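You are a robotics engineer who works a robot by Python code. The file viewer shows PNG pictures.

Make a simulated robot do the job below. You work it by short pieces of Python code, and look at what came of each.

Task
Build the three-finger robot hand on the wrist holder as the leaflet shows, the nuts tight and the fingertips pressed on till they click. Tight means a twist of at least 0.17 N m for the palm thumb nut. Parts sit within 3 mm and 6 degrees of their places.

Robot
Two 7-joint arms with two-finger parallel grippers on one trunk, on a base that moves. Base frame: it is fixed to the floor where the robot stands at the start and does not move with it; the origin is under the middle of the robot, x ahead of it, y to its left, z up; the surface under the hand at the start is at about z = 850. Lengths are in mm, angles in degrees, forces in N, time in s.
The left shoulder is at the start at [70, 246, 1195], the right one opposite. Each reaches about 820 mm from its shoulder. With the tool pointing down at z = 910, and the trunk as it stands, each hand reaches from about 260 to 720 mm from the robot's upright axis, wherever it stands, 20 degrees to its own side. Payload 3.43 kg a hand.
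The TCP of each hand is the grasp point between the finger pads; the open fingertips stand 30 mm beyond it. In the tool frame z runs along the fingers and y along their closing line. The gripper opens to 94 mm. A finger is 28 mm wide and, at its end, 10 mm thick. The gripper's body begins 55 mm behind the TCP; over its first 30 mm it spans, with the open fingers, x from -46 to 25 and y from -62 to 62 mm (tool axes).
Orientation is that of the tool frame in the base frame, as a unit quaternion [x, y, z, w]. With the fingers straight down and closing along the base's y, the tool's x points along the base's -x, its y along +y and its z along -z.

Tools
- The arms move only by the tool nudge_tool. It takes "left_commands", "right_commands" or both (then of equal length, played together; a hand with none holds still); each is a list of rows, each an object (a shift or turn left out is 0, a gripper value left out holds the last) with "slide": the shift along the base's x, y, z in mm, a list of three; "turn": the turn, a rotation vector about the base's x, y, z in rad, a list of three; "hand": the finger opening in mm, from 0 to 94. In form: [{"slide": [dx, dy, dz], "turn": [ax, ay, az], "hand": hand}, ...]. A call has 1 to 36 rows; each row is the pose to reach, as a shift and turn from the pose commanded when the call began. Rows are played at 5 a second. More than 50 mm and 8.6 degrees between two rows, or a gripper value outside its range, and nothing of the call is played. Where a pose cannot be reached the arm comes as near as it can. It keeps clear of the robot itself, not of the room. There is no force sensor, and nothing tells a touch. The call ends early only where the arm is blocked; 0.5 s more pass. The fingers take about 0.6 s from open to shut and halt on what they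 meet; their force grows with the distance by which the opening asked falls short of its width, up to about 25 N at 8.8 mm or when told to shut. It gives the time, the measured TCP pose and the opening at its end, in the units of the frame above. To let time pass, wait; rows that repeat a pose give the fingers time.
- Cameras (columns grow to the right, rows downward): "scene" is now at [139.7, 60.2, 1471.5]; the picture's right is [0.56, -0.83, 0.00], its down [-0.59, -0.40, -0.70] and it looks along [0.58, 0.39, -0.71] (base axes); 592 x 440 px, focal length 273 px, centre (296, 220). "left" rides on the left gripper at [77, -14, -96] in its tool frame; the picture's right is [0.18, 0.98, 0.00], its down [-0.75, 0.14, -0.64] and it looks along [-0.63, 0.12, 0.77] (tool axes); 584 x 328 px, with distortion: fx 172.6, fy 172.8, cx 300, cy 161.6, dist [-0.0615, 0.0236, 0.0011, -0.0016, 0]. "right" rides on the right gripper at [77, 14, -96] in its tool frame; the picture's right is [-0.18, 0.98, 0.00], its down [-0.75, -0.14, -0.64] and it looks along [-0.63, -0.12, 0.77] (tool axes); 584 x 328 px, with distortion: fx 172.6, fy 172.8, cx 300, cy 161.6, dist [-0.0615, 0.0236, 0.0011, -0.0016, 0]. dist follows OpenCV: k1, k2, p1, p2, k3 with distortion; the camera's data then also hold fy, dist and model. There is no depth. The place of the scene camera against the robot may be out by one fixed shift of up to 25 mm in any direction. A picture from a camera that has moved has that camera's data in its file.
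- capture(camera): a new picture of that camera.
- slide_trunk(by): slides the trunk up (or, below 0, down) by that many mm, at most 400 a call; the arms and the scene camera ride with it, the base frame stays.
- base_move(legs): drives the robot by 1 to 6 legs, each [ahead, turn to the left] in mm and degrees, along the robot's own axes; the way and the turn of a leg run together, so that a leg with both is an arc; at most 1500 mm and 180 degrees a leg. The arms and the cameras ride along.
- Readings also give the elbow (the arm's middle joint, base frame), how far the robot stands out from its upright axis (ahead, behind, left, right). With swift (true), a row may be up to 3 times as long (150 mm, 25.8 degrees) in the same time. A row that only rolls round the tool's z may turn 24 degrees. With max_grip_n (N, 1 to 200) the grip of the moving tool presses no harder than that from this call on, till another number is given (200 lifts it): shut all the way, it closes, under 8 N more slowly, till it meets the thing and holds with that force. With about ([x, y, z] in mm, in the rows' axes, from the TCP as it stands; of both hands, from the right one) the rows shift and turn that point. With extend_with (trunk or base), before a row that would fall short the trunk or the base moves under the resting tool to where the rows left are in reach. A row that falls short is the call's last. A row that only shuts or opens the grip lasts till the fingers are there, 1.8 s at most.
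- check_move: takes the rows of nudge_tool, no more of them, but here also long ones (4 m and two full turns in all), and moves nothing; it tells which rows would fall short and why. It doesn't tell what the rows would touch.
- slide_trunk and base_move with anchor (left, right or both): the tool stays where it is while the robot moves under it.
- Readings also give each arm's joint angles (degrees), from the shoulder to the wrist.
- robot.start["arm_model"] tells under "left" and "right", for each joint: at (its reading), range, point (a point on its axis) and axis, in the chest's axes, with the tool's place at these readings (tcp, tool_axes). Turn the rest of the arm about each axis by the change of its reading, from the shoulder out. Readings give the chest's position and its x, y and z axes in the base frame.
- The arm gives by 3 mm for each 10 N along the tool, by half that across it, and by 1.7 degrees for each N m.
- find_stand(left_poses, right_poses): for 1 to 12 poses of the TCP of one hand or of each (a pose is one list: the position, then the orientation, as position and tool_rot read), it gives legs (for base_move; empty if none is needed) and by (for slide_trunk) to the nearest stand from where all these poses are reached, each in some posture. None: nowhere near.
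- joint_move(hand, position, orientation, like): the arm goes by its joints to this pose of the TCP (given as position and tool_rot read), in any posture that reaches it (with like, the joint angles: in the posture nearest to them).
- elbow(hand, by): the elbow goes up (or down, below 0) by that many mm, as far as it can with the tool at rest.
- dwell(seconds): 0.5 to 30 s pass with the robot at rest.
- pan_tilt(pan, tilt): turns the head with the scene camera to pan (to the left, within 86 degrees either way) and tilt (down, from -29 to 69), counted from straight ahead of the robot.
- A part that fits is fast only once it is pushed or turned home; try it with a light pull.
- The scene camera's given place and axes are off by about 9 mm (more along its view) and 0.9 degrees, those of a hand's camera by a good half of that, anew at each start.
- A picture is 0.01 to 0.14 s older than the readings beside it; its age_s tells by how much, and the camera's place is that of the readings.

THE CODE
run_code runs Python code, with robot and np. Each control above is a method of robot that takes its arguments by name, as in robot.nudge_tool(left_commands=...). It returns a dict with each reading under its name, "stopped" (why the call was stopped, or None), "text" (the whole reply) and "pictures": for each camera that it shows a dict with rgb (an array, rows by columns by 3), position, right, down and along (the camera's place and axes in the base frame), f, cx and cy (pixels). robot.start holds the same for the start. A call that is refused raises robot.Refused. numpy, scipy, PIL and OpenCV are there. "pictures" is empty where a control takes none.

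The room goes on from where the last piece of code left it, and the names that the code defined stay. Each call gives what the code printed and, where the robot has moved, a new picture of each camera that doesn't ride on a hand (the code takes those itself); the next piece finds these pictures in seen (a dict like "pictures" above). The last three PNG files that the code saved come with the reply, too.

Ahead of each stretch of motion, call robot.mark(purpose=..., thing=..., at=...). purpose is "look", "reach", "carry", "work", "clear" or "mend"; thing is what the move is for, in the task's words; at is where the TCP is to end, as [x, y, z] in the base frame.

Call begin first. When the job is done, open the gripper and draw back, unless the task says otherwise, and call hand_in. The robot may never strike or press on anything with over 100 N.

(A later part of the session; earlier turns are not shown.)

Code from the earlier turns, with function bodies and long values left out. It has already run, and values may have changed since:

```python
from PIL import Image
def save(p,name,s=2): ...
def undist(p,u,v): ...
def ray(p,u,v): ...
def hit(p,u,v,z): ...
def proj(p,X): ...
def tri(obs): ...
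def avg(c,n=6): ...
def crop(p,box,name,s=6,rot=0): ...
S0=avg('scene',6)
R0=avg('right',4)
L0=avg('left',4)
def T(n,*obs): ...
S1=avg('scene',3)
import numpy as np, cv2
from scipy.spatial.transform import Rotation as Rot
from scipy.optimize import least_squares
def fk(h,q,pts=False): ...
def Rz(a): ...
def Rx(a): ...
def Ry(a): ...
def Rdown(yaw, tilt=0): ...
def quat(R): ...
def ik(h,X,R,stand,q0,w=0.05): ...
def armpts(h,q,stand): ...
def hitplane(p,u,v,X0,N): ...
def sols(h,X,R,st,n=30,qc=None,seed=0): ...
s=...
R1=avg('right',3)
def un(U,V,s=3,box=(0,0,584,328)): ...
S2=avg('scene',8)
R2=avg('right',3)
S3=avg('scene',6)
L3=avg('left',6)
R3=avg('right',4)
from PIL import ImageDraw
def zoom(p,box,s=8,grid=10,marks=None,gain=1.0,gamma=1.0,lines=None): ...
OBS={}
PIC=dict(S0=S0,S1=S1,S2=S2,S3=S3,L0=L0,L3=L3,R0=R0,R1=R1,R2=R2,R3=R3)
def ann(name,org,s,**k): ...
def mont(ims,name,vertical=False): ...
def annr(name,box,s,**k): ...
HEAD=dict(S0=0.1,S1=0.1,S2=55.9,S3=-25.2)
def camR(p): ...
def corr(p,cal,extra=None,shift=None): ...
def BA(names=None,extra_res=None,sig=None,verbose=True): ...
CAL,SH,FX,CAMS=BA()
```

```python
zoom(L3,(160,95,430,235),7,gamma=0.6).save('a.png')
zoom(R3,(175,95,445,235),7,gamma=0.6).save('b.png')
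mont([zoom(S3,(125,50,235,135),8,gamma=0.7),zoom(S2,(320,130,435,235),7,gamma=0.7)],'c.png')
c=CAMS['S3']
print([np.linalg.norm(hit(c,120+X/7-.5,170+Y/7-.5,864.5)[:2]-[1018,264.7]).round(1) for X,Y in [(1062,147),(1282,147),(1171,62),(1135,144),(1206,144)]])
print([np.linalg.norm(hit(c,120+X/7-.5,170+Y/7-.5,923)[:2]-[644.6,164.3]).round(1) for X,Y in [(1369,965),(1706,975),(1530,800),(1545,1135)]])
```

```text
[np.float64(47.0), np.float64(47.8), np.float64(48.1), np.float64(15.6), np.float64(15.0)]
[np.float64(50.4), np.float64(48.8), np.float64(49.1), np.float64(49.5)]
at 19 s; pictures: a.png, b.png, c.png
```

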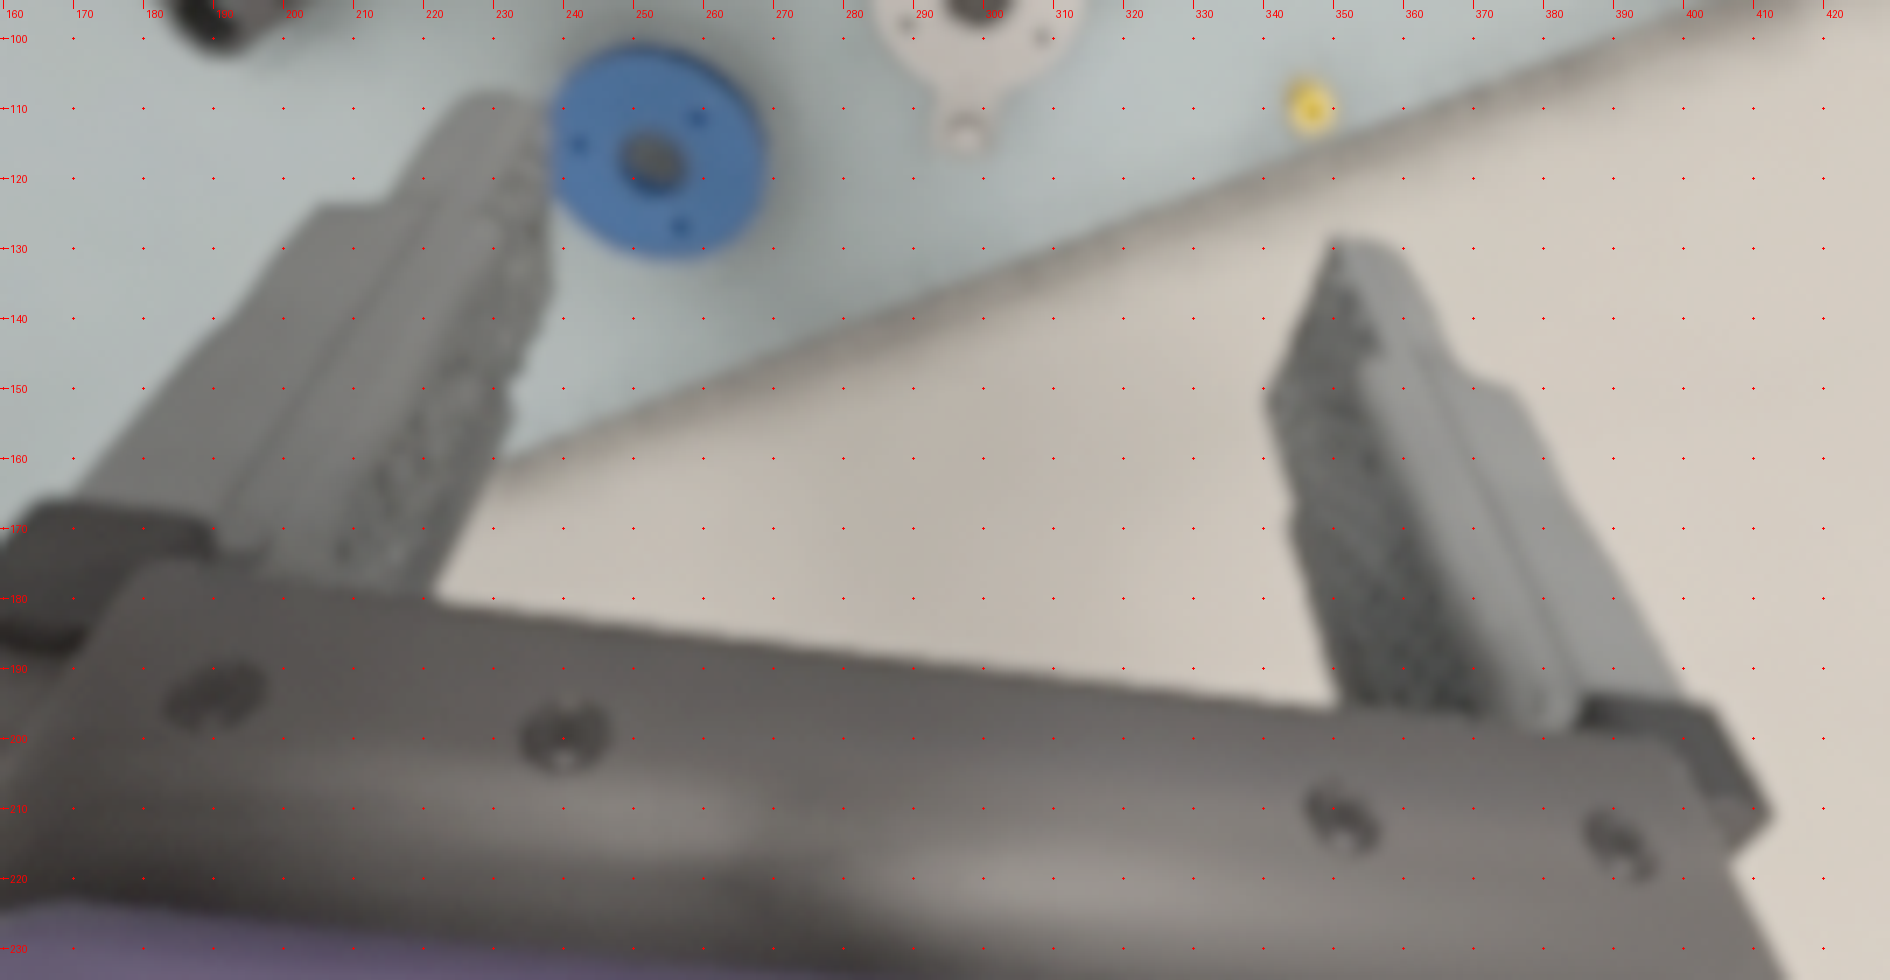

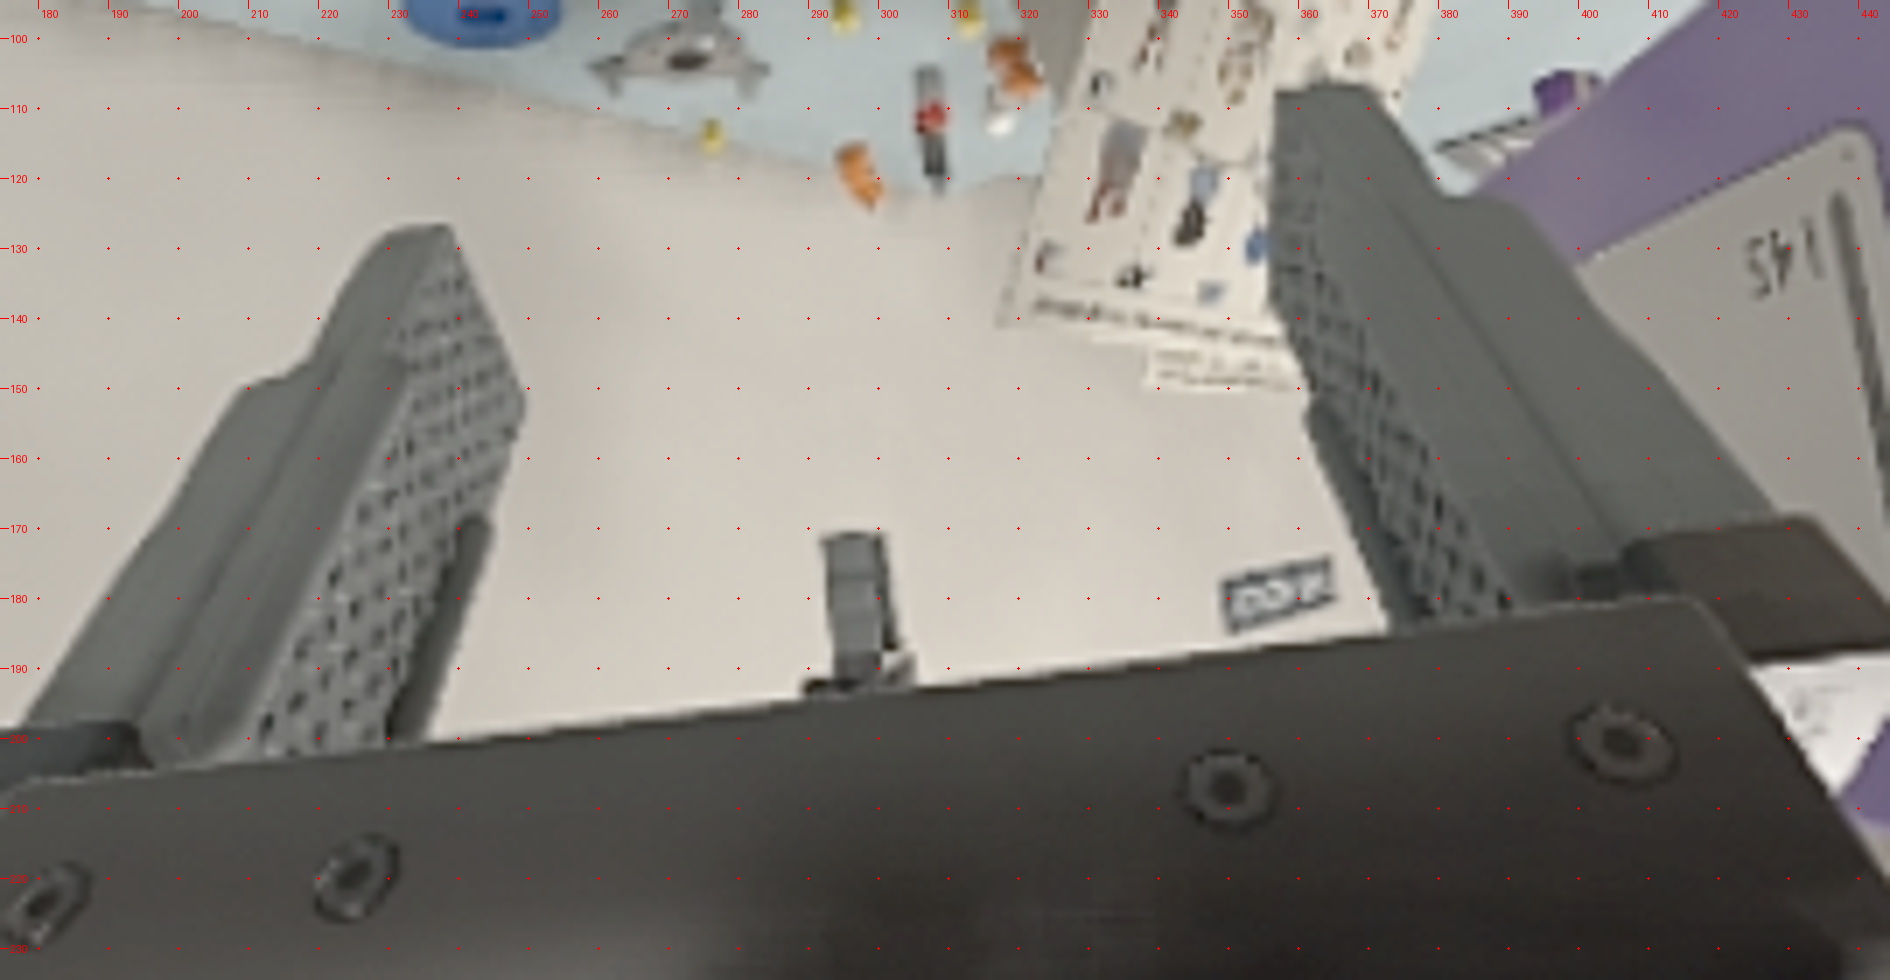

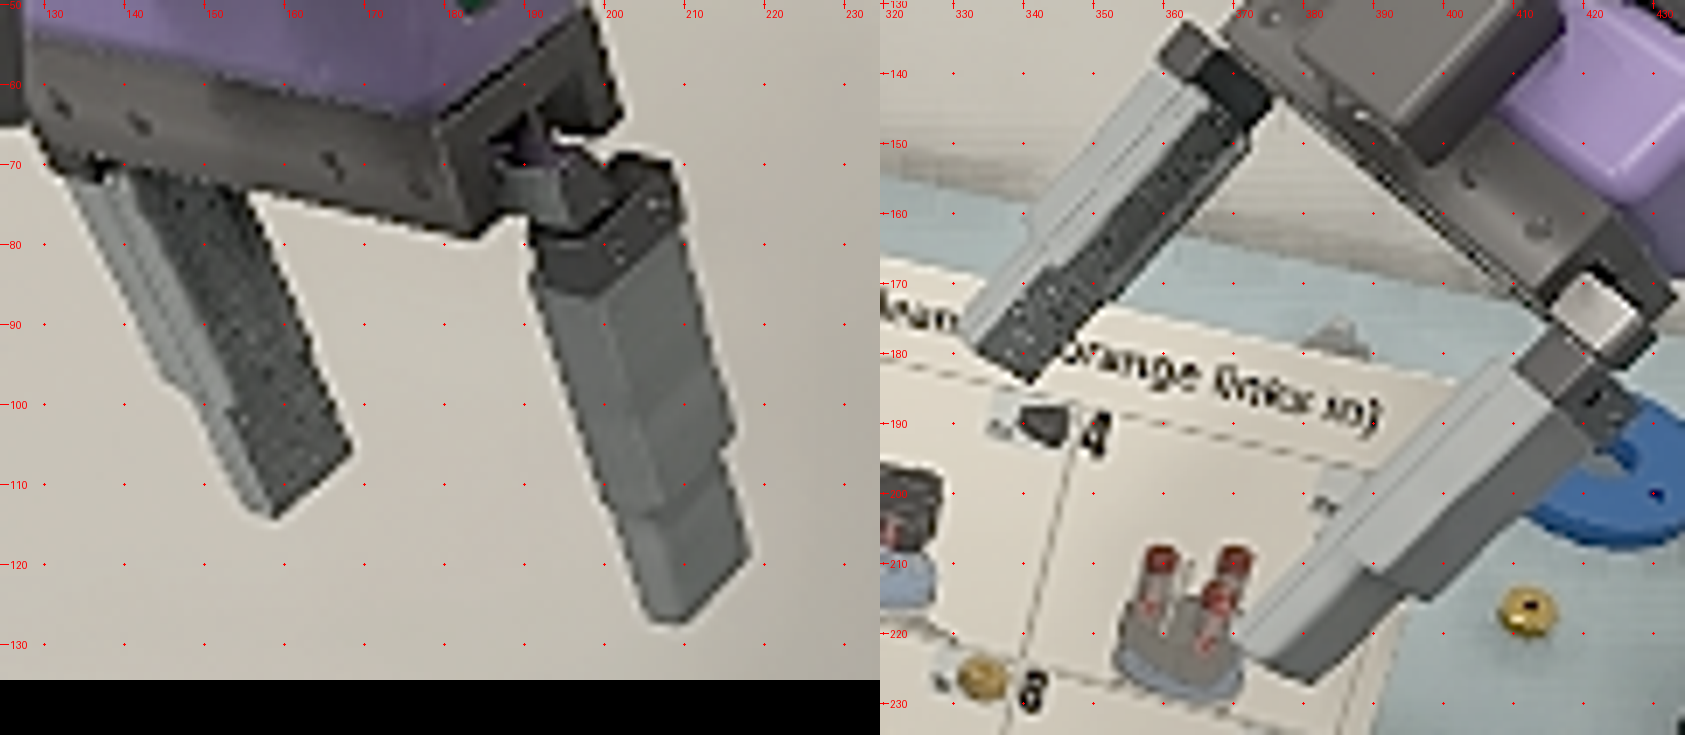

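```python
RD=dict(L0=([449.6,374.9,1173.1],[-0.001,1,0,0]),L3=([905.9,430.9,1232.5],[0.219,0.976,0.001,0]),R0=([423.9,10.3,1206.9],[0,1,0,0]),R1=([360.7,-279.3,1150.5],[-0.652,0.653,0.272,0.272]),R2=([591.7,375.1,1211.5],[0.883,-0.27,-0.368,-0.113]),R3=([545.0,-125.3,1211.2],[-0.496,0.779,0.206,0.324]))
for k,(X,q) in RD.items():
    Rt=Rot.from_quat(q).as_matrix(); p=PIC[k]
    print(k,(Rt.T@(p['position']-X)).round(2),(Rt.T@camR(p)).T.round(4).ravel())
r=robot.capture(camera='left'); print(r.keys()); print(r['text'])
```

```text
L0 [ 76.23 -14.85 -95.1 ] [ 1.813e-01  9.834e-01  5.000e-04 -7.531e-01  1.392e-01 -6.431e-01
 -6.325e-01  1.162e-01  7.658e-01]
L3 [ 76.44 -13.68 -97.19] [ 0.1863  0.9825  0.003  -0.7528  0.1447 -0.6422 -0.6314  0.1174  0.7665]
R0 [ 78.1  14.6 -96.4] [-1.835e-01  9.830e-01  4.000e-04 -7.538e-01 -1.404e-01 -6.419e-01
 -6.309e-01 -1.181e-01  7.668e-01]
R1 [ 78.42  15.14 -97.17] [-0.1841  0.9829  0.0016 -0.7537 -0.1401 -0.6421 -0.6309 -0.1194  0.7666]
R2 [ 76.24  15.67 -95.29] [-1.847e-01  9.828e-01 -8.000e-04 -7.537e-01 -1.422e-01 -6.416e-01
 -6.307e-01 -1.179e-01  7.670e-01]
R3 [ 76.08  15.93 -95.49] [-0.1849  0.9828  0.0019 -0.7534 -0.1405 -0.6424 -0.631  -0.1202  0.7664]
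dict_keys(['stopped', 'text', 'taken', 'pictures'])
taken
at 19 s; pictures: none, as the robot has not moved
```

```python
def orth(R): U,_,Vt=np.linalg.svd(R); return U@Vt
MNT={'L':(np.array([77,-14.4,-96.]),orth(np.array([[0.1834,0.983,0],[-0.7533,0.1405,-0.6425],[-0.6316,0.1178,0.7663]]).T)),
     'R':(np.array([77,14.4,-96.]),orth(np.array([[-0.1834,0.983,0],[-0.7533,-0.1405,-0.6425],[-0.6316,-0.1178,0.7663]]).T))}
def toolpose(p,h='L'):
    t,Rm=MNT[h]; Rt=camR(p)@Rm.T; return p['position']-Rt@t,Rt
def zc(org,s,X,Y): return (org[0]+X/s-.5,org[1]+Y/s-.5)
# tool landmarks: (picture, picture that gives the tool pose, kind, sx, sy, uv)
TOBS=[]
o=(160,95)
for k,sx,sy,XY in [('tip',1,1,(1332,237)),('tip',-1,1,(1264,398)),('b1',0,-1,(214,696)),('b2',0,-1,(565,737)),('b2',0,1,(1342,819)),('b1',0,1,(1620,846))]: TOBS.append(('L3','L3',k,sx,sy,zc(o,7,*XY)))
TOBS.append(('L0','L0','tip',1,-1,zc((165,70),6,438,237))); TOBS.append(('L0','L0','tip',-1,-1,zc((165,70),6,444,400)))
o=(175,95)
for k,sx,sy,XY in [('tip',1,-1,(448,225)),('tip',-1,-1,(526,402)),('tip',1,1,(1276,90)),('tip',-1,1,(1270,292)),('b1',0,-1,(42,905)),('b2',0,-1,(353,877)),('b2',0,1,(1228,789)),('b1',0,1,(1621,744))]: TOBS.append(('R3','R3',k,sx,sy,zc(o,7,*XY)))
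o=(125,50)
for k,sx,sy,XY in [('tip',1,1,(275,519)),('tip',-1,1,(353,452)),('b1',0,1,(62,106)),('b2',0,1,(140,124)),('b2',0,-1,(335,166)),('b1',0,-1,(421,189))]: TOBS.append(('S3','L3',k,sx,sy,zc(o,8,*XY)))
OBS['R3'].pop('foot',None)
def BA(names=None,verbose=True,sx=[.15,.15,.15,.03,.03,.03],extra=None):
    names=names or list(OBS)
    cnt={}
    for nme in names:
        for f in OBS[nme]: cnt[f]=cnt.get(f,0)+1
    feats=[f for f in cnt if cnt[f]>=2]
    X0=np.array([FX[f] if f in FX else tri([(PIC[nme],*OBS[nme][f]) for nme in names if f in OBS[nme]])[0] for f in feats])
    fi={f:i for i,f in enumerate(feats)}
    idx={nme:([fi[f] for f in OBS[nme] if f in fi],np.array([OBS[nme][f] for f in OBS[nme] if f in fi])) for nme in names}
    TP={k:toolpose(PIC[k],k[0]) for k in names if k[0]!='S'}
    N0=27
    def unpack(x):
        cal=dict(S=x[0:6],L=x[6:12],R=x[12:18]); sh=x[18:21]; g=x[21:27]; ex=x[N0:N0+6*len(names)].reshape(-1,6); X=x[N0+6*len(names):].reshape(-1,3)
        cams={nme:corr(PIC[nme],cal[nme[0]],ex[i],Rz(HEAD[nme])@sh if nme[0]=='S' else None) for i,nme in enumerate(names)}
        return cal,sh,g,ex,X,cams
    def tres(g,cams):
        out=[]
        for pn,tn,k,sx_,sy,uv in TOBS:
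            Xt=np.array([sx_*g[0],sy*47.05,g[1]]) if k=='tip' else np.array([g[2],sy*(g[3] if k=='b1' else g[4]),g[5]])
            t,Rt=TP[tn]; out.append(proj(cams[pn],Rt@Xt+t)[0]-uv)
        return np.array(out)
    def f(x):
        cal,sh,g,ex,X,cams=unpack(x); r=[]
        for nme in names:
            ii,uv=idx[nme]
            if len(ii): r.append(((proj(cams[nme],X[ii])-uv)/0.25).ravel())
        r+= [cal['S']/[6,6,8,.6,.6,.6],cal['L']/[5,5,6,.5,.5,.5],cal['R']/[5,5,6,.5,.5,.5],sh/14,(ex/sx).ravel(),tres(g,cams).ravel()/0.5,[(g[1]-30)/1.0]]
        if extra: r.append(extra({k:X[i] for k,i in fi.items()}))
        return np.concatenate(r)
    s=least_squares(f,np.r_[CAL['S'],CAL['L'],CAL['R'],SH,[13,30,25,42,22,-62],np.zeros(6*len(names)),X0.ravel()],loss='soft_l1',f_scale=2.5)
    cal,sh,g,ex,X,cams=unpack(s.x); C=np.linalg.inv(s.jac.T@s.jac); sd=np.sqrt(np.diag(C))
    if verbose:
        for i,k in enumerate('SLR'): print(k,cal[k].round(2),sd[6*i:6*i+6].round(2))
        print('shift',sh.round(1),'g',g.round(2)); print('tool res',tres(g,cams).round(1).tolist())
        for i,nme in enumerate(names):
            ii,uv=idx[nme]
            if not len(ii): continue
            e=proj(cams[nme],X[ii])-uv
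            print(nme,'rms %.2f'%np.sqrt((e**2).mean()),ex[i].round(2),[(feats[j],ee.round(1).tolist()) for j,ee in zip(ii,e) if np.linalg.norm(ee)>0.8])
    return cal,sh,{k:X[i] for k,i in fi.items()},cams
CAL,SH,FX,CAMS=BA()
print({k:v.round(1).tolist() for k,v in FX.items()})
```

```text
S [ 2.37  7.5   8.67 -0.36 -0.86 -0.04] [0.88 1.31 1.58 0.07 0.05 0.04]
L [ 4.89  5.68 -6.43 -0.34  0.34  0.17] [0.23 0.57 0.61 0.07 0.06 0.05]
R [ 0.15  4.46  1.59 -0.61  0.68 -0.29] [0.22 0.54 0.59 0.06 0.05 0.04]
shift [ -0.5   1.  -11.2] g [ 13.01  27.2   22.94  39.65  21.75 -65.18]
tool res [[-0.3, 0.0], [-0.3, 0.5], [-0.1, -0.2], [-0.1, -0.2], [-0.1, -0.1], [-0.2, -0.2], [0.2, 0.2], [0.3, 0.3], [-0.1, -0.2], [0.0, -0.5], [-1.0, -0.2], [-1.0, -0.3], [0.2, 0.2], [0.3, 0.1], [0.1, -0.0], [0.2, -0.1], [0.3, -0.7], [-0.3, -0.3], [-0.2, -0.4], [-0.2, -0.5], [-0.0, -0.2], [-0.3, -0.8]]
S3 rms 0.18 [-0.03  0.03  0.04  0.    0.01 -0.02] [('m2', [-0.4, 0.7])]
L3 rms 0.14 [-0.17 -0.13 -0.02 -0.01  0.02 -0.02] []
R3 rms 0.29 [ 0.03 -0.02  0.04  0.05 -0.04 -0.04] [('hs3', [0.2, -1.0])]
S2 rms 0.21 [ 0.02 -0.02 -0.07 -0.01  0.    0.01] []
L0 rms 0.25 [ 0.09  0.21  0.02  0.02 -0.01  0.02] []
R0 rms 0.27 [ 0.05 -0.04 -0.05 -0.02 -0.   -0.01] []
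S0 rms 0.15 [ 0.03 -0.01 -0.   -0.    0.   -0.01] []
S1 rms 0.19 [ 0.01  0.02  0.02  0.02 -0.02  0.02] []
R1 rms 0.24 [-0.11  0.   -0.09 -0.06  0.05  0.14] [('lbr', [0.6, -0.5])]
R2 rms 0.50 [ 0.07 -0.01  0.05  0.01 -0.02 -0.01] [('ltl', [-0.2, 1.2])]
{'rhA': [1050.9, 263.9, 866.6], 'rhB': [1006.3, 291.3, 865.2], 'rhC': [1003.7, 238.2, 866.5], 'rc': [1022.5, 264.5, 864.6], 'sc': [986.5, 416.7, 862.3], 'shA': [1010.9, 436.7, 860.4], 'shB': [992.4, 385.9, 859.7], 'shC': [957.6, 427.1, 861.1], 'nut3': [911.8, 272.6, 864.0], 'nut2': [798.0, 289.7, 864.4], 'm2': [810.0, 239.0, 898.1], 'm3': [887.6, 586.4, 898.9], 'tip2': [780.3, 141.1, 877.5], 'phA': [912.4, 163.7, 881.8], 'phB': [881.0, 119.9, 882.3], 'phC': [858.5, 168.4, 882.0], 'y1': [1064.5, 537.8, 871.5], 'hs1': [583.7, 210.0, 863.0], 'hs2': [601.4, 101.2, 864.5], 'hs4': [693.0, 227.0, 860.7], 'hc1': [572.4, 216.4, 859.2], 'hc2': [593.8, 89.5, 857.2], 'sA': [615.6, 159.1, 924.4], 'sB': [665.7, 139.6, 924.4], 'sC': [657.5, 192.6, 924.2], 'lbr': [588.0, 301.1, 857.4], 'ltr': [735.5, 324.1, 1118.0], 'foot': [779.0, 331.1, 852.8], 'lfa': [598.4, 362.6, 893.3], 'tip3': [866.7, 661.8, 882.8], 'y2': [866.9, 434.9, 872.0], 'y3': [810.9, 505.7, 870.0], 'hs3': [709.3, 118.5, 863.5], 'hc3': [720.9, 113.7, 858.3], 'lbl': [524.8, 717.4, 856.6], 'nut1': [492.2, 489.6, 865.4], 'm1': [445.4, 598.1, 900.0], 'ltl': [670.4, 738.6, 1117.5], 'tip1': [439.1, 660.1, 878.2], 'o1': [500.3, 290.4, 908.3], 'b1': [509.9, 354.0, 920.0]}
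at 19 s; pictures: none, as the robot has not moved
```

```python
lib2=r'''
from scipy.spatial.transform import Slerp
LAST={}
def cal_(p,h): 
    if h=='S': return corr(p,CAL['S'],None,Rz(p['heading'])@SH)
    return corr(p,CAL[h])
CN={'L':'left','R':'right','S':'scene'}
def snap(h,name=None,n=5):
    p=avg(CN[h],n)
    if h=='S':
        ax=LAST['r']['chest axes']; p['heading']=np.degrees(np.arctan2(ax[0][1],ax[0][0]))
        if name: HEAD[name]=p['heading']
    c=cal_(p,h)
    if h!='S': c['T']=toolpose(p,h)
    if name: PIC[name]=p; CAMS[name]=c
    return c
def pose(h='L'):
    return toolpose(robot.capture(camera=CN[h])['pictures'][CN[h]],h)
def ypt(R):
    # yaw of the view, and lean of the tool z (deg about base y, x)
    return round(float(np.degrees(np.arctan2(-R[1,0],-R[0,0]))),2), np.degrees(R[:2,2]).round(2).tolist()
def path(wps,blend=50,acc=14,first=12,last=6):
    # wps: (X,R,hand,step mm per row on the way to it)
    Xs=np.array([w[0] for w in wps],float); n=len(wps)
    Rs=[Rot.from_matrix(w[1]) for w in wps]
    ang=[np.degrees((Rs[i+1]*Rs[i].inv()).magnitude()) for i in range(n-1)]
    L=np.array([max(np.linalg.norm(Xs[i+1]-Xs[i]),ang[i]*3,1e-3) for i in range(n-1)]); S=np.r_[0,np.cumsum(L)]
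    sl=Slerp(S,Rot.concatenate(Rs))
    s=np.linspace(0,S[-1],max(int(S[-1]*2),20))
    lin=lambda q:np.stack([np.interp(q,S,Xs[:,k]) for k in range(3)],-1)
    X=lin(s)
    for i in range(1,n-1):
        bb=wps[i][4] if len(wps[i])>4 else blend
        b=min(bb,L[i-1]/2,L[i]/2)
        if b<=0: continue
        m=np.abs(s-S[i])<b; u=((s[m]-S[i]+b)/(2*b))[:,None]
        X[m]=(1-u)**2*lin(S[i]-b)+2*u*(1-u)*Xs[i]+u*u*lin(S[i]+b)
    seg=np.clip(np.searchsorted(S,s,side='right')-1,0,n-2)
    v=np.array([min(wps[i+1][3],7.9*L[i]/max(ang[i],1e-6)) for i in range(n-1)])[seg].astype(float)
    ds=s[1]-s[0]; v[0]=min(v[0],first); v[-1]=min(v[-1],last)
    for i in range(1,len(s)): v[i]=min(v[i],np.sqrt(v[i-1]**2+2*acc*ds))
    for i in range(len(s)-2,-1,-1): v[i]=min(v[i],np.sqrt(v[i+1]**2+2*acc*ds))
    t=np.r_[0,np.cumsum(ds/((v[1:]+v[:-1])/2))]; N=int(np.ceil(t[-1]))
    sq=np.interp(np.arange(1,N+1)*t[-1]/N,t,s); sq[-1]=S[-1]
    hs=np.array([w[2] for w in wps],float)
    return [(np.array([np.interp(q,s,X[:,k]) for k in range(3)]),sl([min(q,S[-1])]).as_matrix()[0],float(np.interp(q,S,hs))) for q in sq]
def torows(pp,X0,R0):
    return [dict(slide=(X-X0).round(3).tolist(),turn=Rot.from_matrix(R@R0.T).as_rotvec().round(6).tolist(),hand=round(float(np.clip(g,0,94)),2)) for X,R,g in pp]
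GAP={'L':94.,'R':94.}
def report(r,h='L'):
    LAST['r']=r; X,R=pose(h); k=CN[h]
    print('t',r['time_s'],'stopped',r['stopped'],'| TCP',X.round(2),ypt(R),'gap',r[k+'_finger_gap'],'| q',r[k+'_joint angles'],'elbow',r[k+'_elbow'],'chest',r['chest position'])
    if r['stopped'] or 'short' in r['text']: print(r['text'])
    return X,R
def plan(wps,h='L',start=None,**k):
    X0,R0=start or pose(h)
    pp=path([(X0,R0,GAP[h],40)]+list(wps),**k); return torows(pp,X0,R0)
def chk(rows,h='L'):
    r=robot.check_move(**{CN[h]+'_commands':rows}); print(len(rows),'rows:',r['text']); return r
def play(rows,h='L',other=None,**k):
    assert len(rows)<=36,len(rows)
    a={CN[h]+'_commands':rows}
    if other is not None:
        o='R' if h=='L' else 'L'; N=max(len(rows),len(other))
        a={CN[h]+'_commands':rows+[rows[-1]]*(N-len(rows)),CN[o]+'_commands':other+[other[-1]]*(N-len(other))}
    r=robot.nudge_tool(**a,**k)
    if 'hand' in rows[-1]: GAP[h]=rows[-1]['hand']
    return report(r,h)
def circ(c,r,z,a0=0,a1=360,n=48):
    a=np.radians(np.linspace(a0,a1,n)); return np.stack([c[0]+r*np.cos(a),c[1]+r*np.sin(a),np.full(n,z,float)],-1)
def dirv(a): return np.array([np.cos(np.radians(a)),np.sin(np.radians(a)),0])
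'''
exec(lib2)
LAST['r']=r if 'chest axes' in r else {'chest axes':[[0.9051,-0.4253,0]]}
c=CAMS['S3']
wa,wb=hit(c,1410/3,415/3,852),hit(c,250/3,597/3,852); print('back edge',wa,wb)
c2=CAMS['L3']; print(hit(c2,*un(322,785),852),hit(c2,*un(1050,500),852))
print('stud tips',[tri([(CAMS['R3'],*zc((215,0),9,*a)),(CAMS['S2'],*zc((195,135),6,*b)),(CAMS['S0'],*zc((325,135),9,*d))]) for a,b,d in [((992,728),(1572,965),(488,738)),((783,750),(1661,864),(628,657)),((914,822),(1488,817),(428,595))]])
ring=np.mean([FX[k] for k in ('rhA','rhB','rhC')],0); print(ring)
X0,R0_=pose(); print(X0,ypt(R0_))
rows=plan([(np.r_[(ring+32*dirv(25))[:2],960],Rdown(25),94,40),(np.r_[(ring+32*dirv(25))[:2],883],Rdown(25),94,20)]); chk(rows)
```

```text
back edge [1237.38029868 -392.55124954  852.        ] [1032.56936742  885.82462527  852.        ]
[1031.92269762  880.77149577  852.        ] [1165.464228    118.31872037  852.        ]
stud tips [(array([ 615.204562  ,  160.35288795, 1003.44007992]), [array([ 0.5, -1.1]), array([ 0.7, -0.8]), array([-0.3, -0.5])]), (array([669.46973862, 139.9692215 , 998.42330429]), [array([ 0.5, -0.3]), array([-0.4, -0.8]), array([0.6, 0.1])]), (array([ 656.70777722,  194.15125558, 1003.91941849]), [array([ 0.4, -0.5]), array([ 0.3, -0.6]), array([ 0. , -0.1])])]
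[1020.30301825  264.50264566  866.11166332]
[ 906.66410107  431.26295273 1233.66557933] (-25.12, [-0.04, -0.05])
14 rows: every row is in reach
at 19 s; pictures: scene
```

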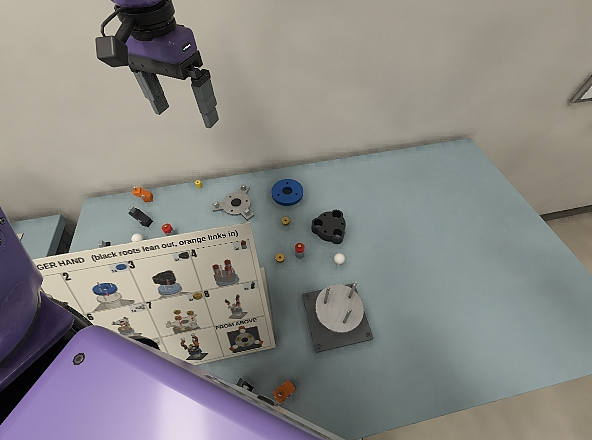

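```python
tgt=np.r_[(ring+32*dirv(15))[:2],950]
robot.mark(purpose='reach',thing='blue ring',at=tgt.round().tolist())
rows=plan([(tgt+[-15,0,90],Rdown(12),94,42),(tgt,Rdown(15),94,30)]); 
X,R=play(rows)
c=snap('L','L4'); 
fs=[f for f in FX if (FX[f]-c['position'])@c['along']>50]
zoom(c,(0,0,584,220),3,grid=20,gamma=0.8,marks=proj(c,[FX[f] for f in fs]),lines=[proj(c,circ(ring,47.5,866))]).save('a.png')
```

```text
t 22.2 stopped None | TCP [1049.89  271.14  949.6 ] (15.08, [-0.19, -0.12]) gap 94.0 | q [102.4, -6.4, -24.2, 48.9, 48.8, -68.9, 43.0] elbow [757.1, 335.3, 1292.2] chest [338.1, 282.8, 1258.1]
at 22 s; pictures: scene, a.png
```

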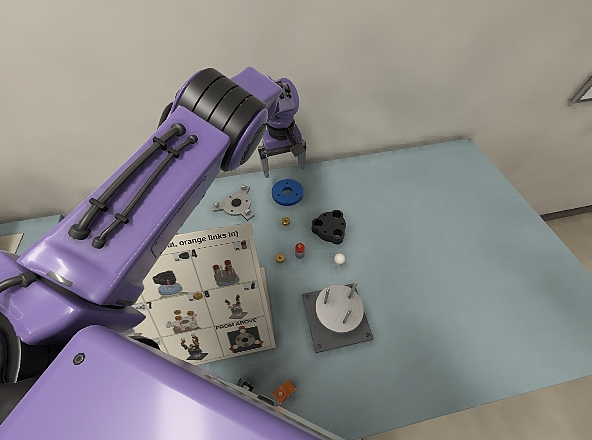

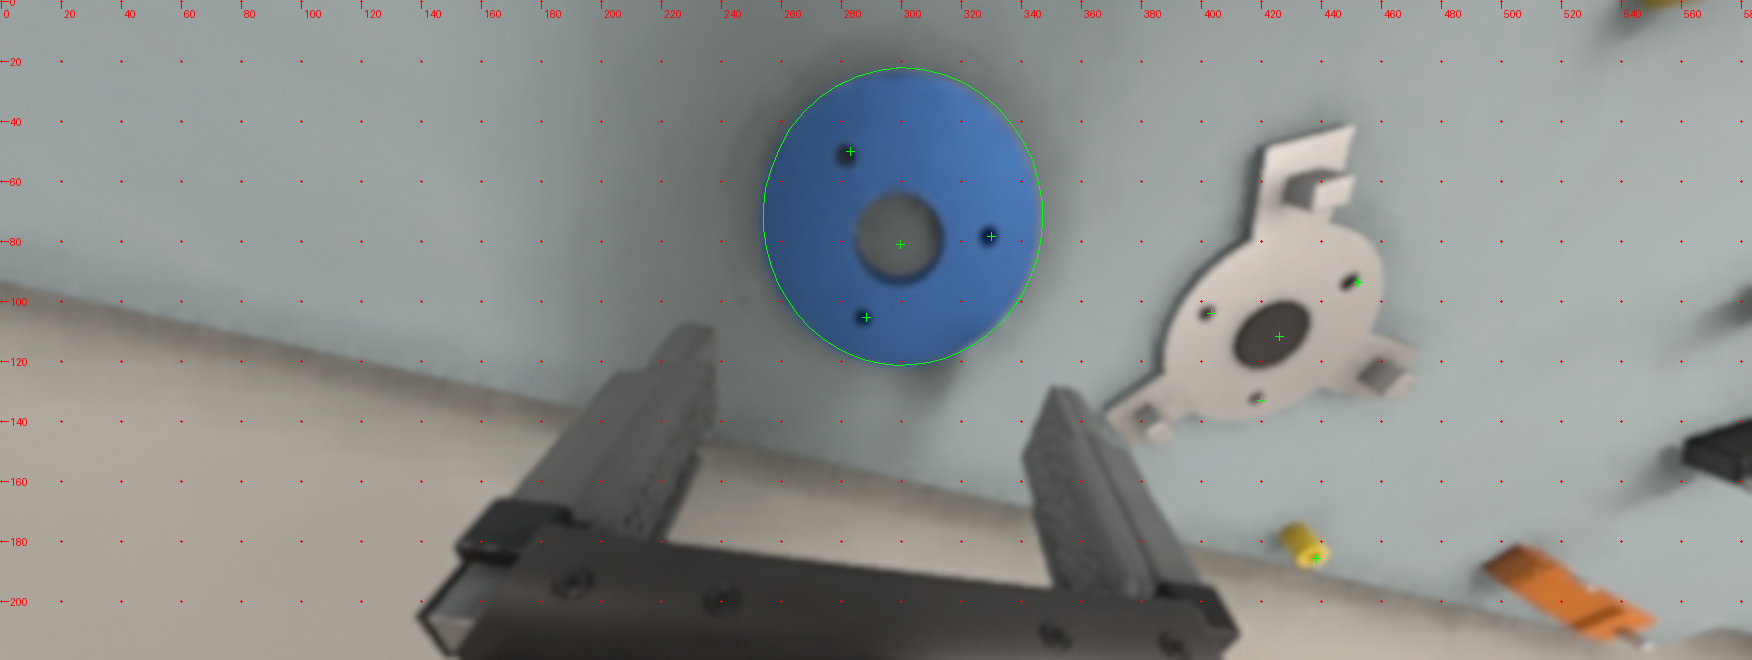

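```python
lib3=r'''
from scipy.ndimage import map_coordinates, gaussian_filter, gaussian_filter1d
def blob(p,uv,r=4,sign=-1,ch=None,it=4):
    g=p['rgb'].astype(float); g=g.mean(2) if ch is None else g@np.array(ch,float)
    u,v=uv
    for _ in range(it):
        x0,y0=int(round(u)),int(round(v)); R_=int(r+3)
        ys,xs=np.mgrid[y0-R_:y0+R_+1,x0-R_:x0+R_+1]; ok=(ys>=0)&(xs>=0)&(ys<g.shape[0])&(xs<g.shape[1])
        w=g[np.clip(ys,0,g.shape[0]-1),np.clip(xs,0,g.shape[1]-1)]; d=np.hypot(xs-u,ys-v)
        m=(d>r)&(d<r+1.5)&ok; A=np.stack([np.ones(m.sum()),xs[m]-u,ys[m]-v],1); co=np.linalg.lstsq(A,w[m],rcond=None)[0]
        e=sign*(w-(co[0]+co[1]*(xs-u)+co[2]*(ys-v)))*(d<=r)*ok; e=np.clip(e-0.3*e.max(),0,None)
        u,v=(e*xs).sum()/e.sum(),(e*ys).sum()/e.sum()
    return (float(u),float(v))
def edges(p,uv,rng_=3.0,ch=None,sign=0,minc=3):
    # uv: polyline; returns edge points found along its normals
    img=p['rgb'].astype(float)
    if ch is not None: img=(img@np.array(ch,float))[...,None]
    t=np.gradient(uv,axis=0); t/=np.linalg.norm(t,axis=1,keepdims=True)+1e-9; nn=np.stack([t[:,1],-t[:,0]],1)
    s=np.arange(-rng_-1.5,rng_+1.51,0.25); pts=uv[:,None]+nn[:,None]*s[None,:,None]
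    pr=np.stack([map_coordinates(img[...,k],[pts[...,1],pts[...,0]],order=3,mode='nearest') for k in range(img.shape[2])],-1)
    g=gaussian_filter1d(pr,2.5,axis=1,order=1)*4
    m=np.linalg.norm(g,axis=2) if sign==0 else np.clip(sign*g[...,0],0,None)
    m[:,:6]=0; m[:,-6:]=0
    i=m.argmax(1); ii=np.arange(len(uv)); a,b,c_=m[ii,i-1],m[ii,i],m[ii,i+1]
    off=s[i]+0.25*0.5*(a-c_)/(a-2*b+c_-1e-9)
    H_,W_=img.shape[:2]
    ok=(b>minc)&(a>0)&(c_>0)&(uv[:,0]>1)&(uv[:,1]>1)&(uv[:,0]<W_-2)&(uv[:,1]<H_-2)
    return uv+nn*off[:,None],nn,ok
def efit(curves,x0,prior=None,it=4,rng_=3.0,verbose=True,extra=None):
    # curves(x) -> list of (cam, Nx3 points, opts)
    x=np.array(x0,float); x00=x.copy()
    for k in range(it):
        E=[edges(c,proj(c,Pn),max(rng_*(0.65**k),1.5),**o) for c,Pn,o in curves(x)]
        def f(y):
            r=[(((proj(c,Pn)-e)*nn).sum(1))[ok]/0.4 for (c,Pn,o),(e,nn,ok) in zip(curves(y),E)]
            if prior is not None: r.append((y-x00)/np.array(prior,float))
            if extra: r.append(extra(y))
            return np.concatenate(r)
        s=least_squares(f,x,loss='soft_l1',f_scale=1.0); x=s.x
    if verbose: print('fit',x.round(2),'med|r| px %.2f'%(np.median(np.abs(s.fun))*0.4),'n',len(s.fun))
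    return x
def show(c,lines3=(),pts3=(),s=None,pad=14,gamma=0.75,box=None,rot=True,grid=0):
    L=[proj(c,l) for l in lines3]; M=proj(c,pts3) if len(pts3) else None
    if box is None:
        A=np.vstack(L+([M] if M is not None else [])); H_,W_=c['rgb'].shape[:2]
        box=(max(A[:,0].min()-pad,0),max(A[:,1].min()-pad,0),min(A[:,0].max()+pad,W_),min(A[:,1].max()+pad,H_))
    s=s or int(np.clip(800/max(box[2]-box[0],box[3]-box[1]),2,12))
    im=zoom(c,box,s,grid=grid,marks=M,lines=L,gamma=gamma)
    return im.rotate(180) if (rot and 'dist' in c and not grid) else im
'''
exec(lib3)
c=CAMS['L4']
OBS['L4']={f:blob(c,proj(c,FX[f])[0],4.5) for f in ['rhA','rhB','rhC','shA','shB','shC']}
print(OBS['L4'])
for nm in ['L3','S3']:
    for f in ['rhA','rhB','rhC','shA','shB','shC']:
        b=blob(PIC[nm],OBS[nm][f],2.2); print(nm,f,(np.array(b)-OBS[nm][f]).round(2),end='; '); OBS[nm][f]=b
print()
CAL,SH,FX,CAMS=BA()
ring=np.mean([FX[k] for k in ('rhA','rhB','rhC')],0); print(ring,[ (FX[k]-ring).round(2) for k in ('rhA','rhB','rhC')],[FX[k].round(1) for k in ('shA','shB','shC')])
c=CAMS['L4']
x=efit(lambda x:[(c,circ(x[:2],x[2],ring[2]),dict(ch=[-1,0,1]))],[*ring[:2],47.5])
x2=efit(lambda x:[(c,circ(x[:2],x[2],ring[2]),{})],[*ring[:2],47.5])
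x3=efit(lambda x:[(c,circ(x[:2],x[2],ring[2]),{})],[*ring[:2],15])
show(c,[circ(x[:2],x[2],ring[2]),circ(x3[:2],x3[2],ring[2])]).save('a.png')
```

```text
{'rhA': (287.23043116814347, 105.43675857649875), 'rhB': (329.04381120660247, 78.19423447642008), 'rhC': (281.6498114308368, 51.343832526726786), 'shA': (418.06619765776713, 132.20453289367995), 'shB': (401.6285465571606, 103.89144291215773), 'shC': (449.2708411289959, 93.48037409841884)}
L3 rhA [0.1  0.16]; L3 rhB [-0.2   0.09]; L3 rhC [0.06 0.16]; L3 shA [-0.15  0.19]; L3 shB [ 0.16 -0.02]; L3 shC [0.15 0.11]; S3 rhA [0.08 0.09]; S3 rhB [0.06 0.01]; S3 rhC [-0.05  0.02]; S3 shA [ 0.04 -0.03]; S3 shB [ 0.04 -0.02]; S3 shC [0.12 0.09]; 
S [ 1.72  7.62  9.57 -0.44 -0.82 -0.02] [0.84 1.28 1.54 0.06 0.05 0.03]
L [ 4.91  5.99 -6.54 -0.34  0.35  0.22] [0.21 0.56 0.6  0.06 0.05 0.05]
R [ 0.27  4.83  1.5  -0.55  0.62 -0.28] [0.21 0.53 0.57 0.05 0.04 0.04]
shift [-0.4  0.8 -9.7] g [ 12.99  26.87  22.72  39.68  21.76 -65.41]
tool res [[-0.2, -0.2], [-0.2, 0.4], [-0.2, -0.1], [-0.2, -0.2], [-0.1, -0.2], [-0.2, -0.3], [0.2, 0.2], [0.3, 0.3], [-0.1, -0.2], [0.0, -0.5], [-0.9, -0.2], [-0.9, -0.3], [0.3, 0.2], [0.2, 0.1], [0.1, -0.0], [0.2, -0.2], [0.1, -0.7], [-0.4, -0.3], [-0.3, -0.4], [-0.3, -0.4], [-0.0, -0.2], [-0.3, -0.7]]
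S3 rms 0.19 [-0.01  0.02  0.04 -0.01 -0.   -0.01] [('m2', [-0.4, 0.7])]
L3 rms 0.14 [-0.17 -0.17 -0.04 -0.02  0.02 -0.01] []
R3 rms 0.29 [ 0.03 -0.03  0.03  0.05 -0.03 -0.03] [('hs3', [0.2, -1.0])]
S2 rms 0.22 [ 0.02 -0.02 -0.08 -0.    0.01  0.  ] []
L0 rms 0.26 [ 0.06  0.16 -0.01  0.01 -0.    0.02] []
R0 rms 0.27 [ 0.05 -0.04 -0.05 -0.02 -0.   -0.01] []
S0 rms 0.15 [ 0.01 -0.   -0.01 -0.    0.01 -0.01] []
S1 rms 0.20 [-0.    0.02  0.04  0.01 -0.02  0.02] []
R1 rms 0.23 [-0.13  0.01 -0.09 -0.06  0.06  0.16] [('lbr', [0.7, -0.5])]
R2 rms 0.52 [ 0.08 -0.    0.06  0.02 -0.02 -0.02] [('ltl', [-0.2, 1.2])]
L4 rms 0.10 [-0.    0.07  0.06  0.02 -0.   -0.01] []
[1021.63708491  264.06052414  864.58603538] [array([30.92, -0.58,  0.2 ]), array([-14.81,  26.92,  -0.21]), array([-16.11, -26.34,   0.  ])] [array([1012. ,  436.2,  858.6]), array([993.5, 385.9, 858.1]), array([959. , 427. , 858.6])]
fit [1021.86  264.07   47.73] med|r| px 0.07 n 48
fit [1021.86  264.07   47.77] med|r| px 0.10 n 48
fit [1021.93  264.03   15.63] med|r| px 0.06 n 48
at 22 s; pictures: a.png
```

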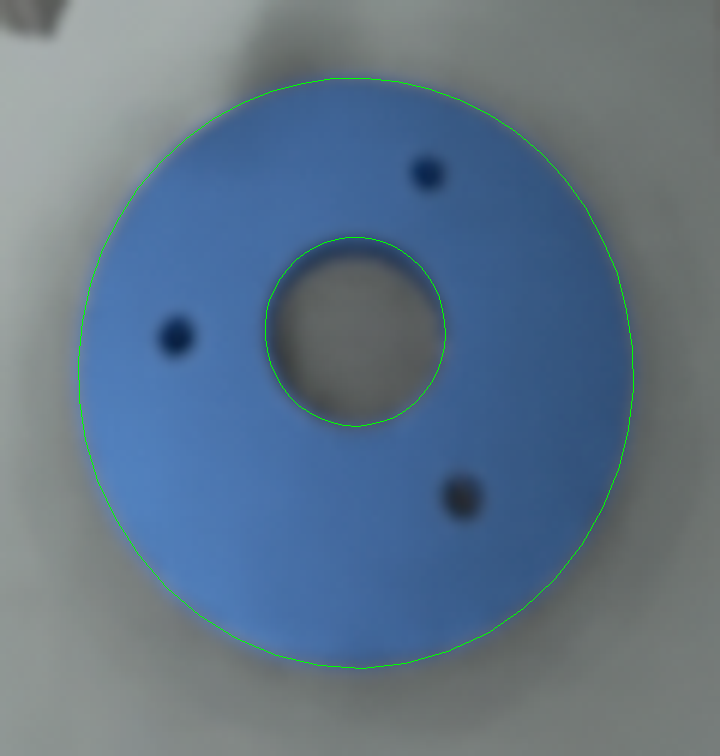

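```python
ring=np.array([1021.85,264.06,864.6]); Rg=Rdown(15)
g0=ring+28.7*Rg[:,1]
robot.mark(purpose='reach',thing='blue ring',at=[round(g0[0]),round(g0[1]),884])
X,R=play(plan([(np.r_[g0[:2],915],Rg,50,25),(np.r_[g0[:2],899],Rg,47.4,10)],blend=12))
c=snap('L','L5')
def finger_lines(T,gap,z=30,w=14):
    X,R=T; out=[]
    for sgn in (1,-1):
        y0,y1=sgn*gap/2,sgn*(gap/2+10)
        out.append(np.array([[w,y0,z],[-w,y0,z],[-w,y1,z],[w,y1,z],[w,y0,z],[w,y0,z-25]])@R.T+X)
    return out
show(c,[circ(ring,47.8,ring[2]),circ(ring,15.8,ring[2])]+finger_lines(c['T'],47.4),gamma=0.6,s=8).save('a.png')
x2=efit(lambda x:[(c,circ(x[:2],47.8,x[2],80,300),dict(ch=[-1,0,1]))],ring)
print(R.T@(x2-X))
```

```text
t 23.5 stopped None | TCP [1015.51  293.27  899.21] (15.01, [0.16, 0.37]) gap 46.8 | q [103.4, -9.3, -24.1, 62.5, 49.8, -55.8, 33.0] elbow [749.3, 322.2, 1293.2] chest [337.7, 282.4, 1256.0]
numpy/_core/fromnumeric.py:3860: RuntimeWarning: Mean of empty slice.
  return _methods._mean(a, axis=axis, dtype=dtype,
numpy/_core/_methods.py:144: RuntimeWarning: invalid value encountered in scalar divide
  ret = ret.dtype.type(ret / rcount)
fit [1033.23  254.14  870.53] med|r| px nan n 0
[ -6.8599295  -42.5481756   28.48164886]
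at 24 s; pictures: scene, a.png
```

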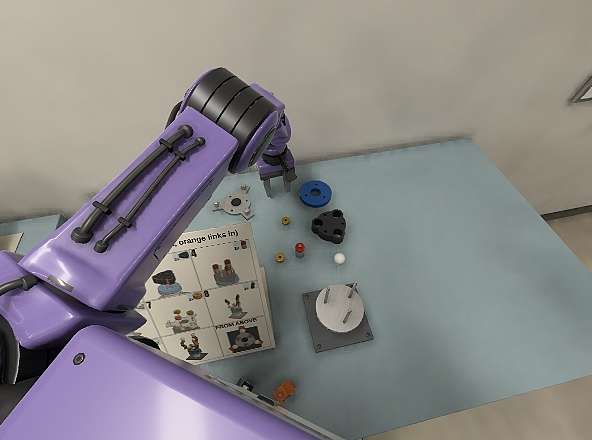

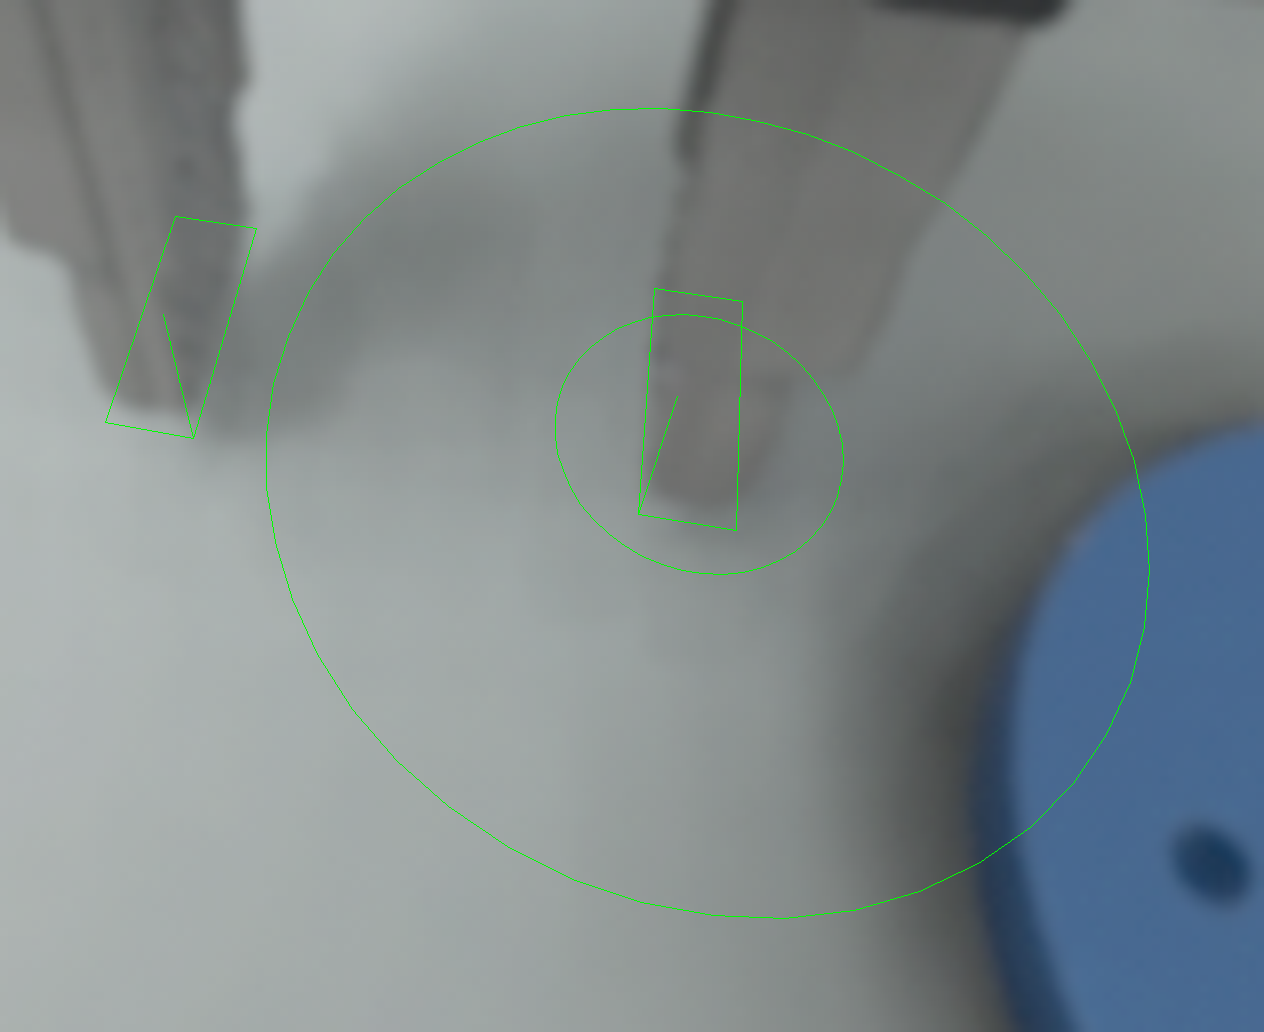

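```python
print([(r_['slide'],r_['hand']) for r_ in plan([(np.r_[g0[:2],915],Rg,50,25),(np.r_[g0[:2],899],Rg,47.4,10)],blend=12,start=CAMS['L4']['T'])])
s=snap('S','S5'); c=CAMS['L5']; rr=snap('R','R5')
zoom(s,(200,130,380,300),6,gamma=0.8,marks=proj(s,[FX[f] for f in FX])).save('a.png')
zoom(c,(0,0,584,220),3,grid=20,gamma=0.7,marks=proj(c,[FX[f] for f in ['sc','shA','shB','shC','y1']])).save('b.png')
zoom(rr,(200,40,330,160),8,gamma=0.8,marks=proj(rr,[FX[f] for f in FX]),grid=0).rotate(180).save('c.png')
```

```text
Traceback (most recent call last):
  File "code23", line 2, in <module>
    print([(r_['slide'],r_['hand']) for r_ in plan([(np.r_[g0[:2],915],Rg,50,25),(np.r_[g0[:2],899],Rg,47.4,10)],blend=12,start=CAMS['L4']['T'])])
                                                                                                                                ~~~~~~~~~~^^^^^
KeyError: 'T'
at 24 s; pictures: none, as the robot has not moved
```

```python
g_=GAP['L']; GAP['L']=94
print([(r_['slide'],r_['hand']) for r_ in plan([(np.r_[g0[:2],915],Rg,50,25),(np.r_[g0[:2],899],Rg,47.4,10)],blend=12,start=toolpose(PIC['L4']))]); GAP['L']=g_
s=snap('S','S5'); c=CAMS['L5']; rr=snap('R','R5')
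zoom(s,(200,130,380,300),6,gamma=0.8,marks=proj(s,[FX[f] for f in FX])).save('a.png')
zoom(c,(0,0,584,220),3,grid=20,gamma=0.7,marks=proj(c,[FX[f] for f in ['sc','shA','shB','shC','y1']])).save('b.png')
zoom(rr,(200,40,330,160),8,gamma=0.8,marks=proj(rr,[FX[f] for f in FX]),grid=0).rotate(180).save('c.png')
```

```text
[([-10.388, 6.046, -10.135], 81.11), ([-24.697, 14.375, -24.094], 63.36), ([-33.826, 19.688, -34.574], 50.74), ([-35.465, 20.642, -42.483], 48.72), ([-35.465, 20.643, -50.6], 47.4)]
at 24 s; pictures: a.png, b.png, c.png
```

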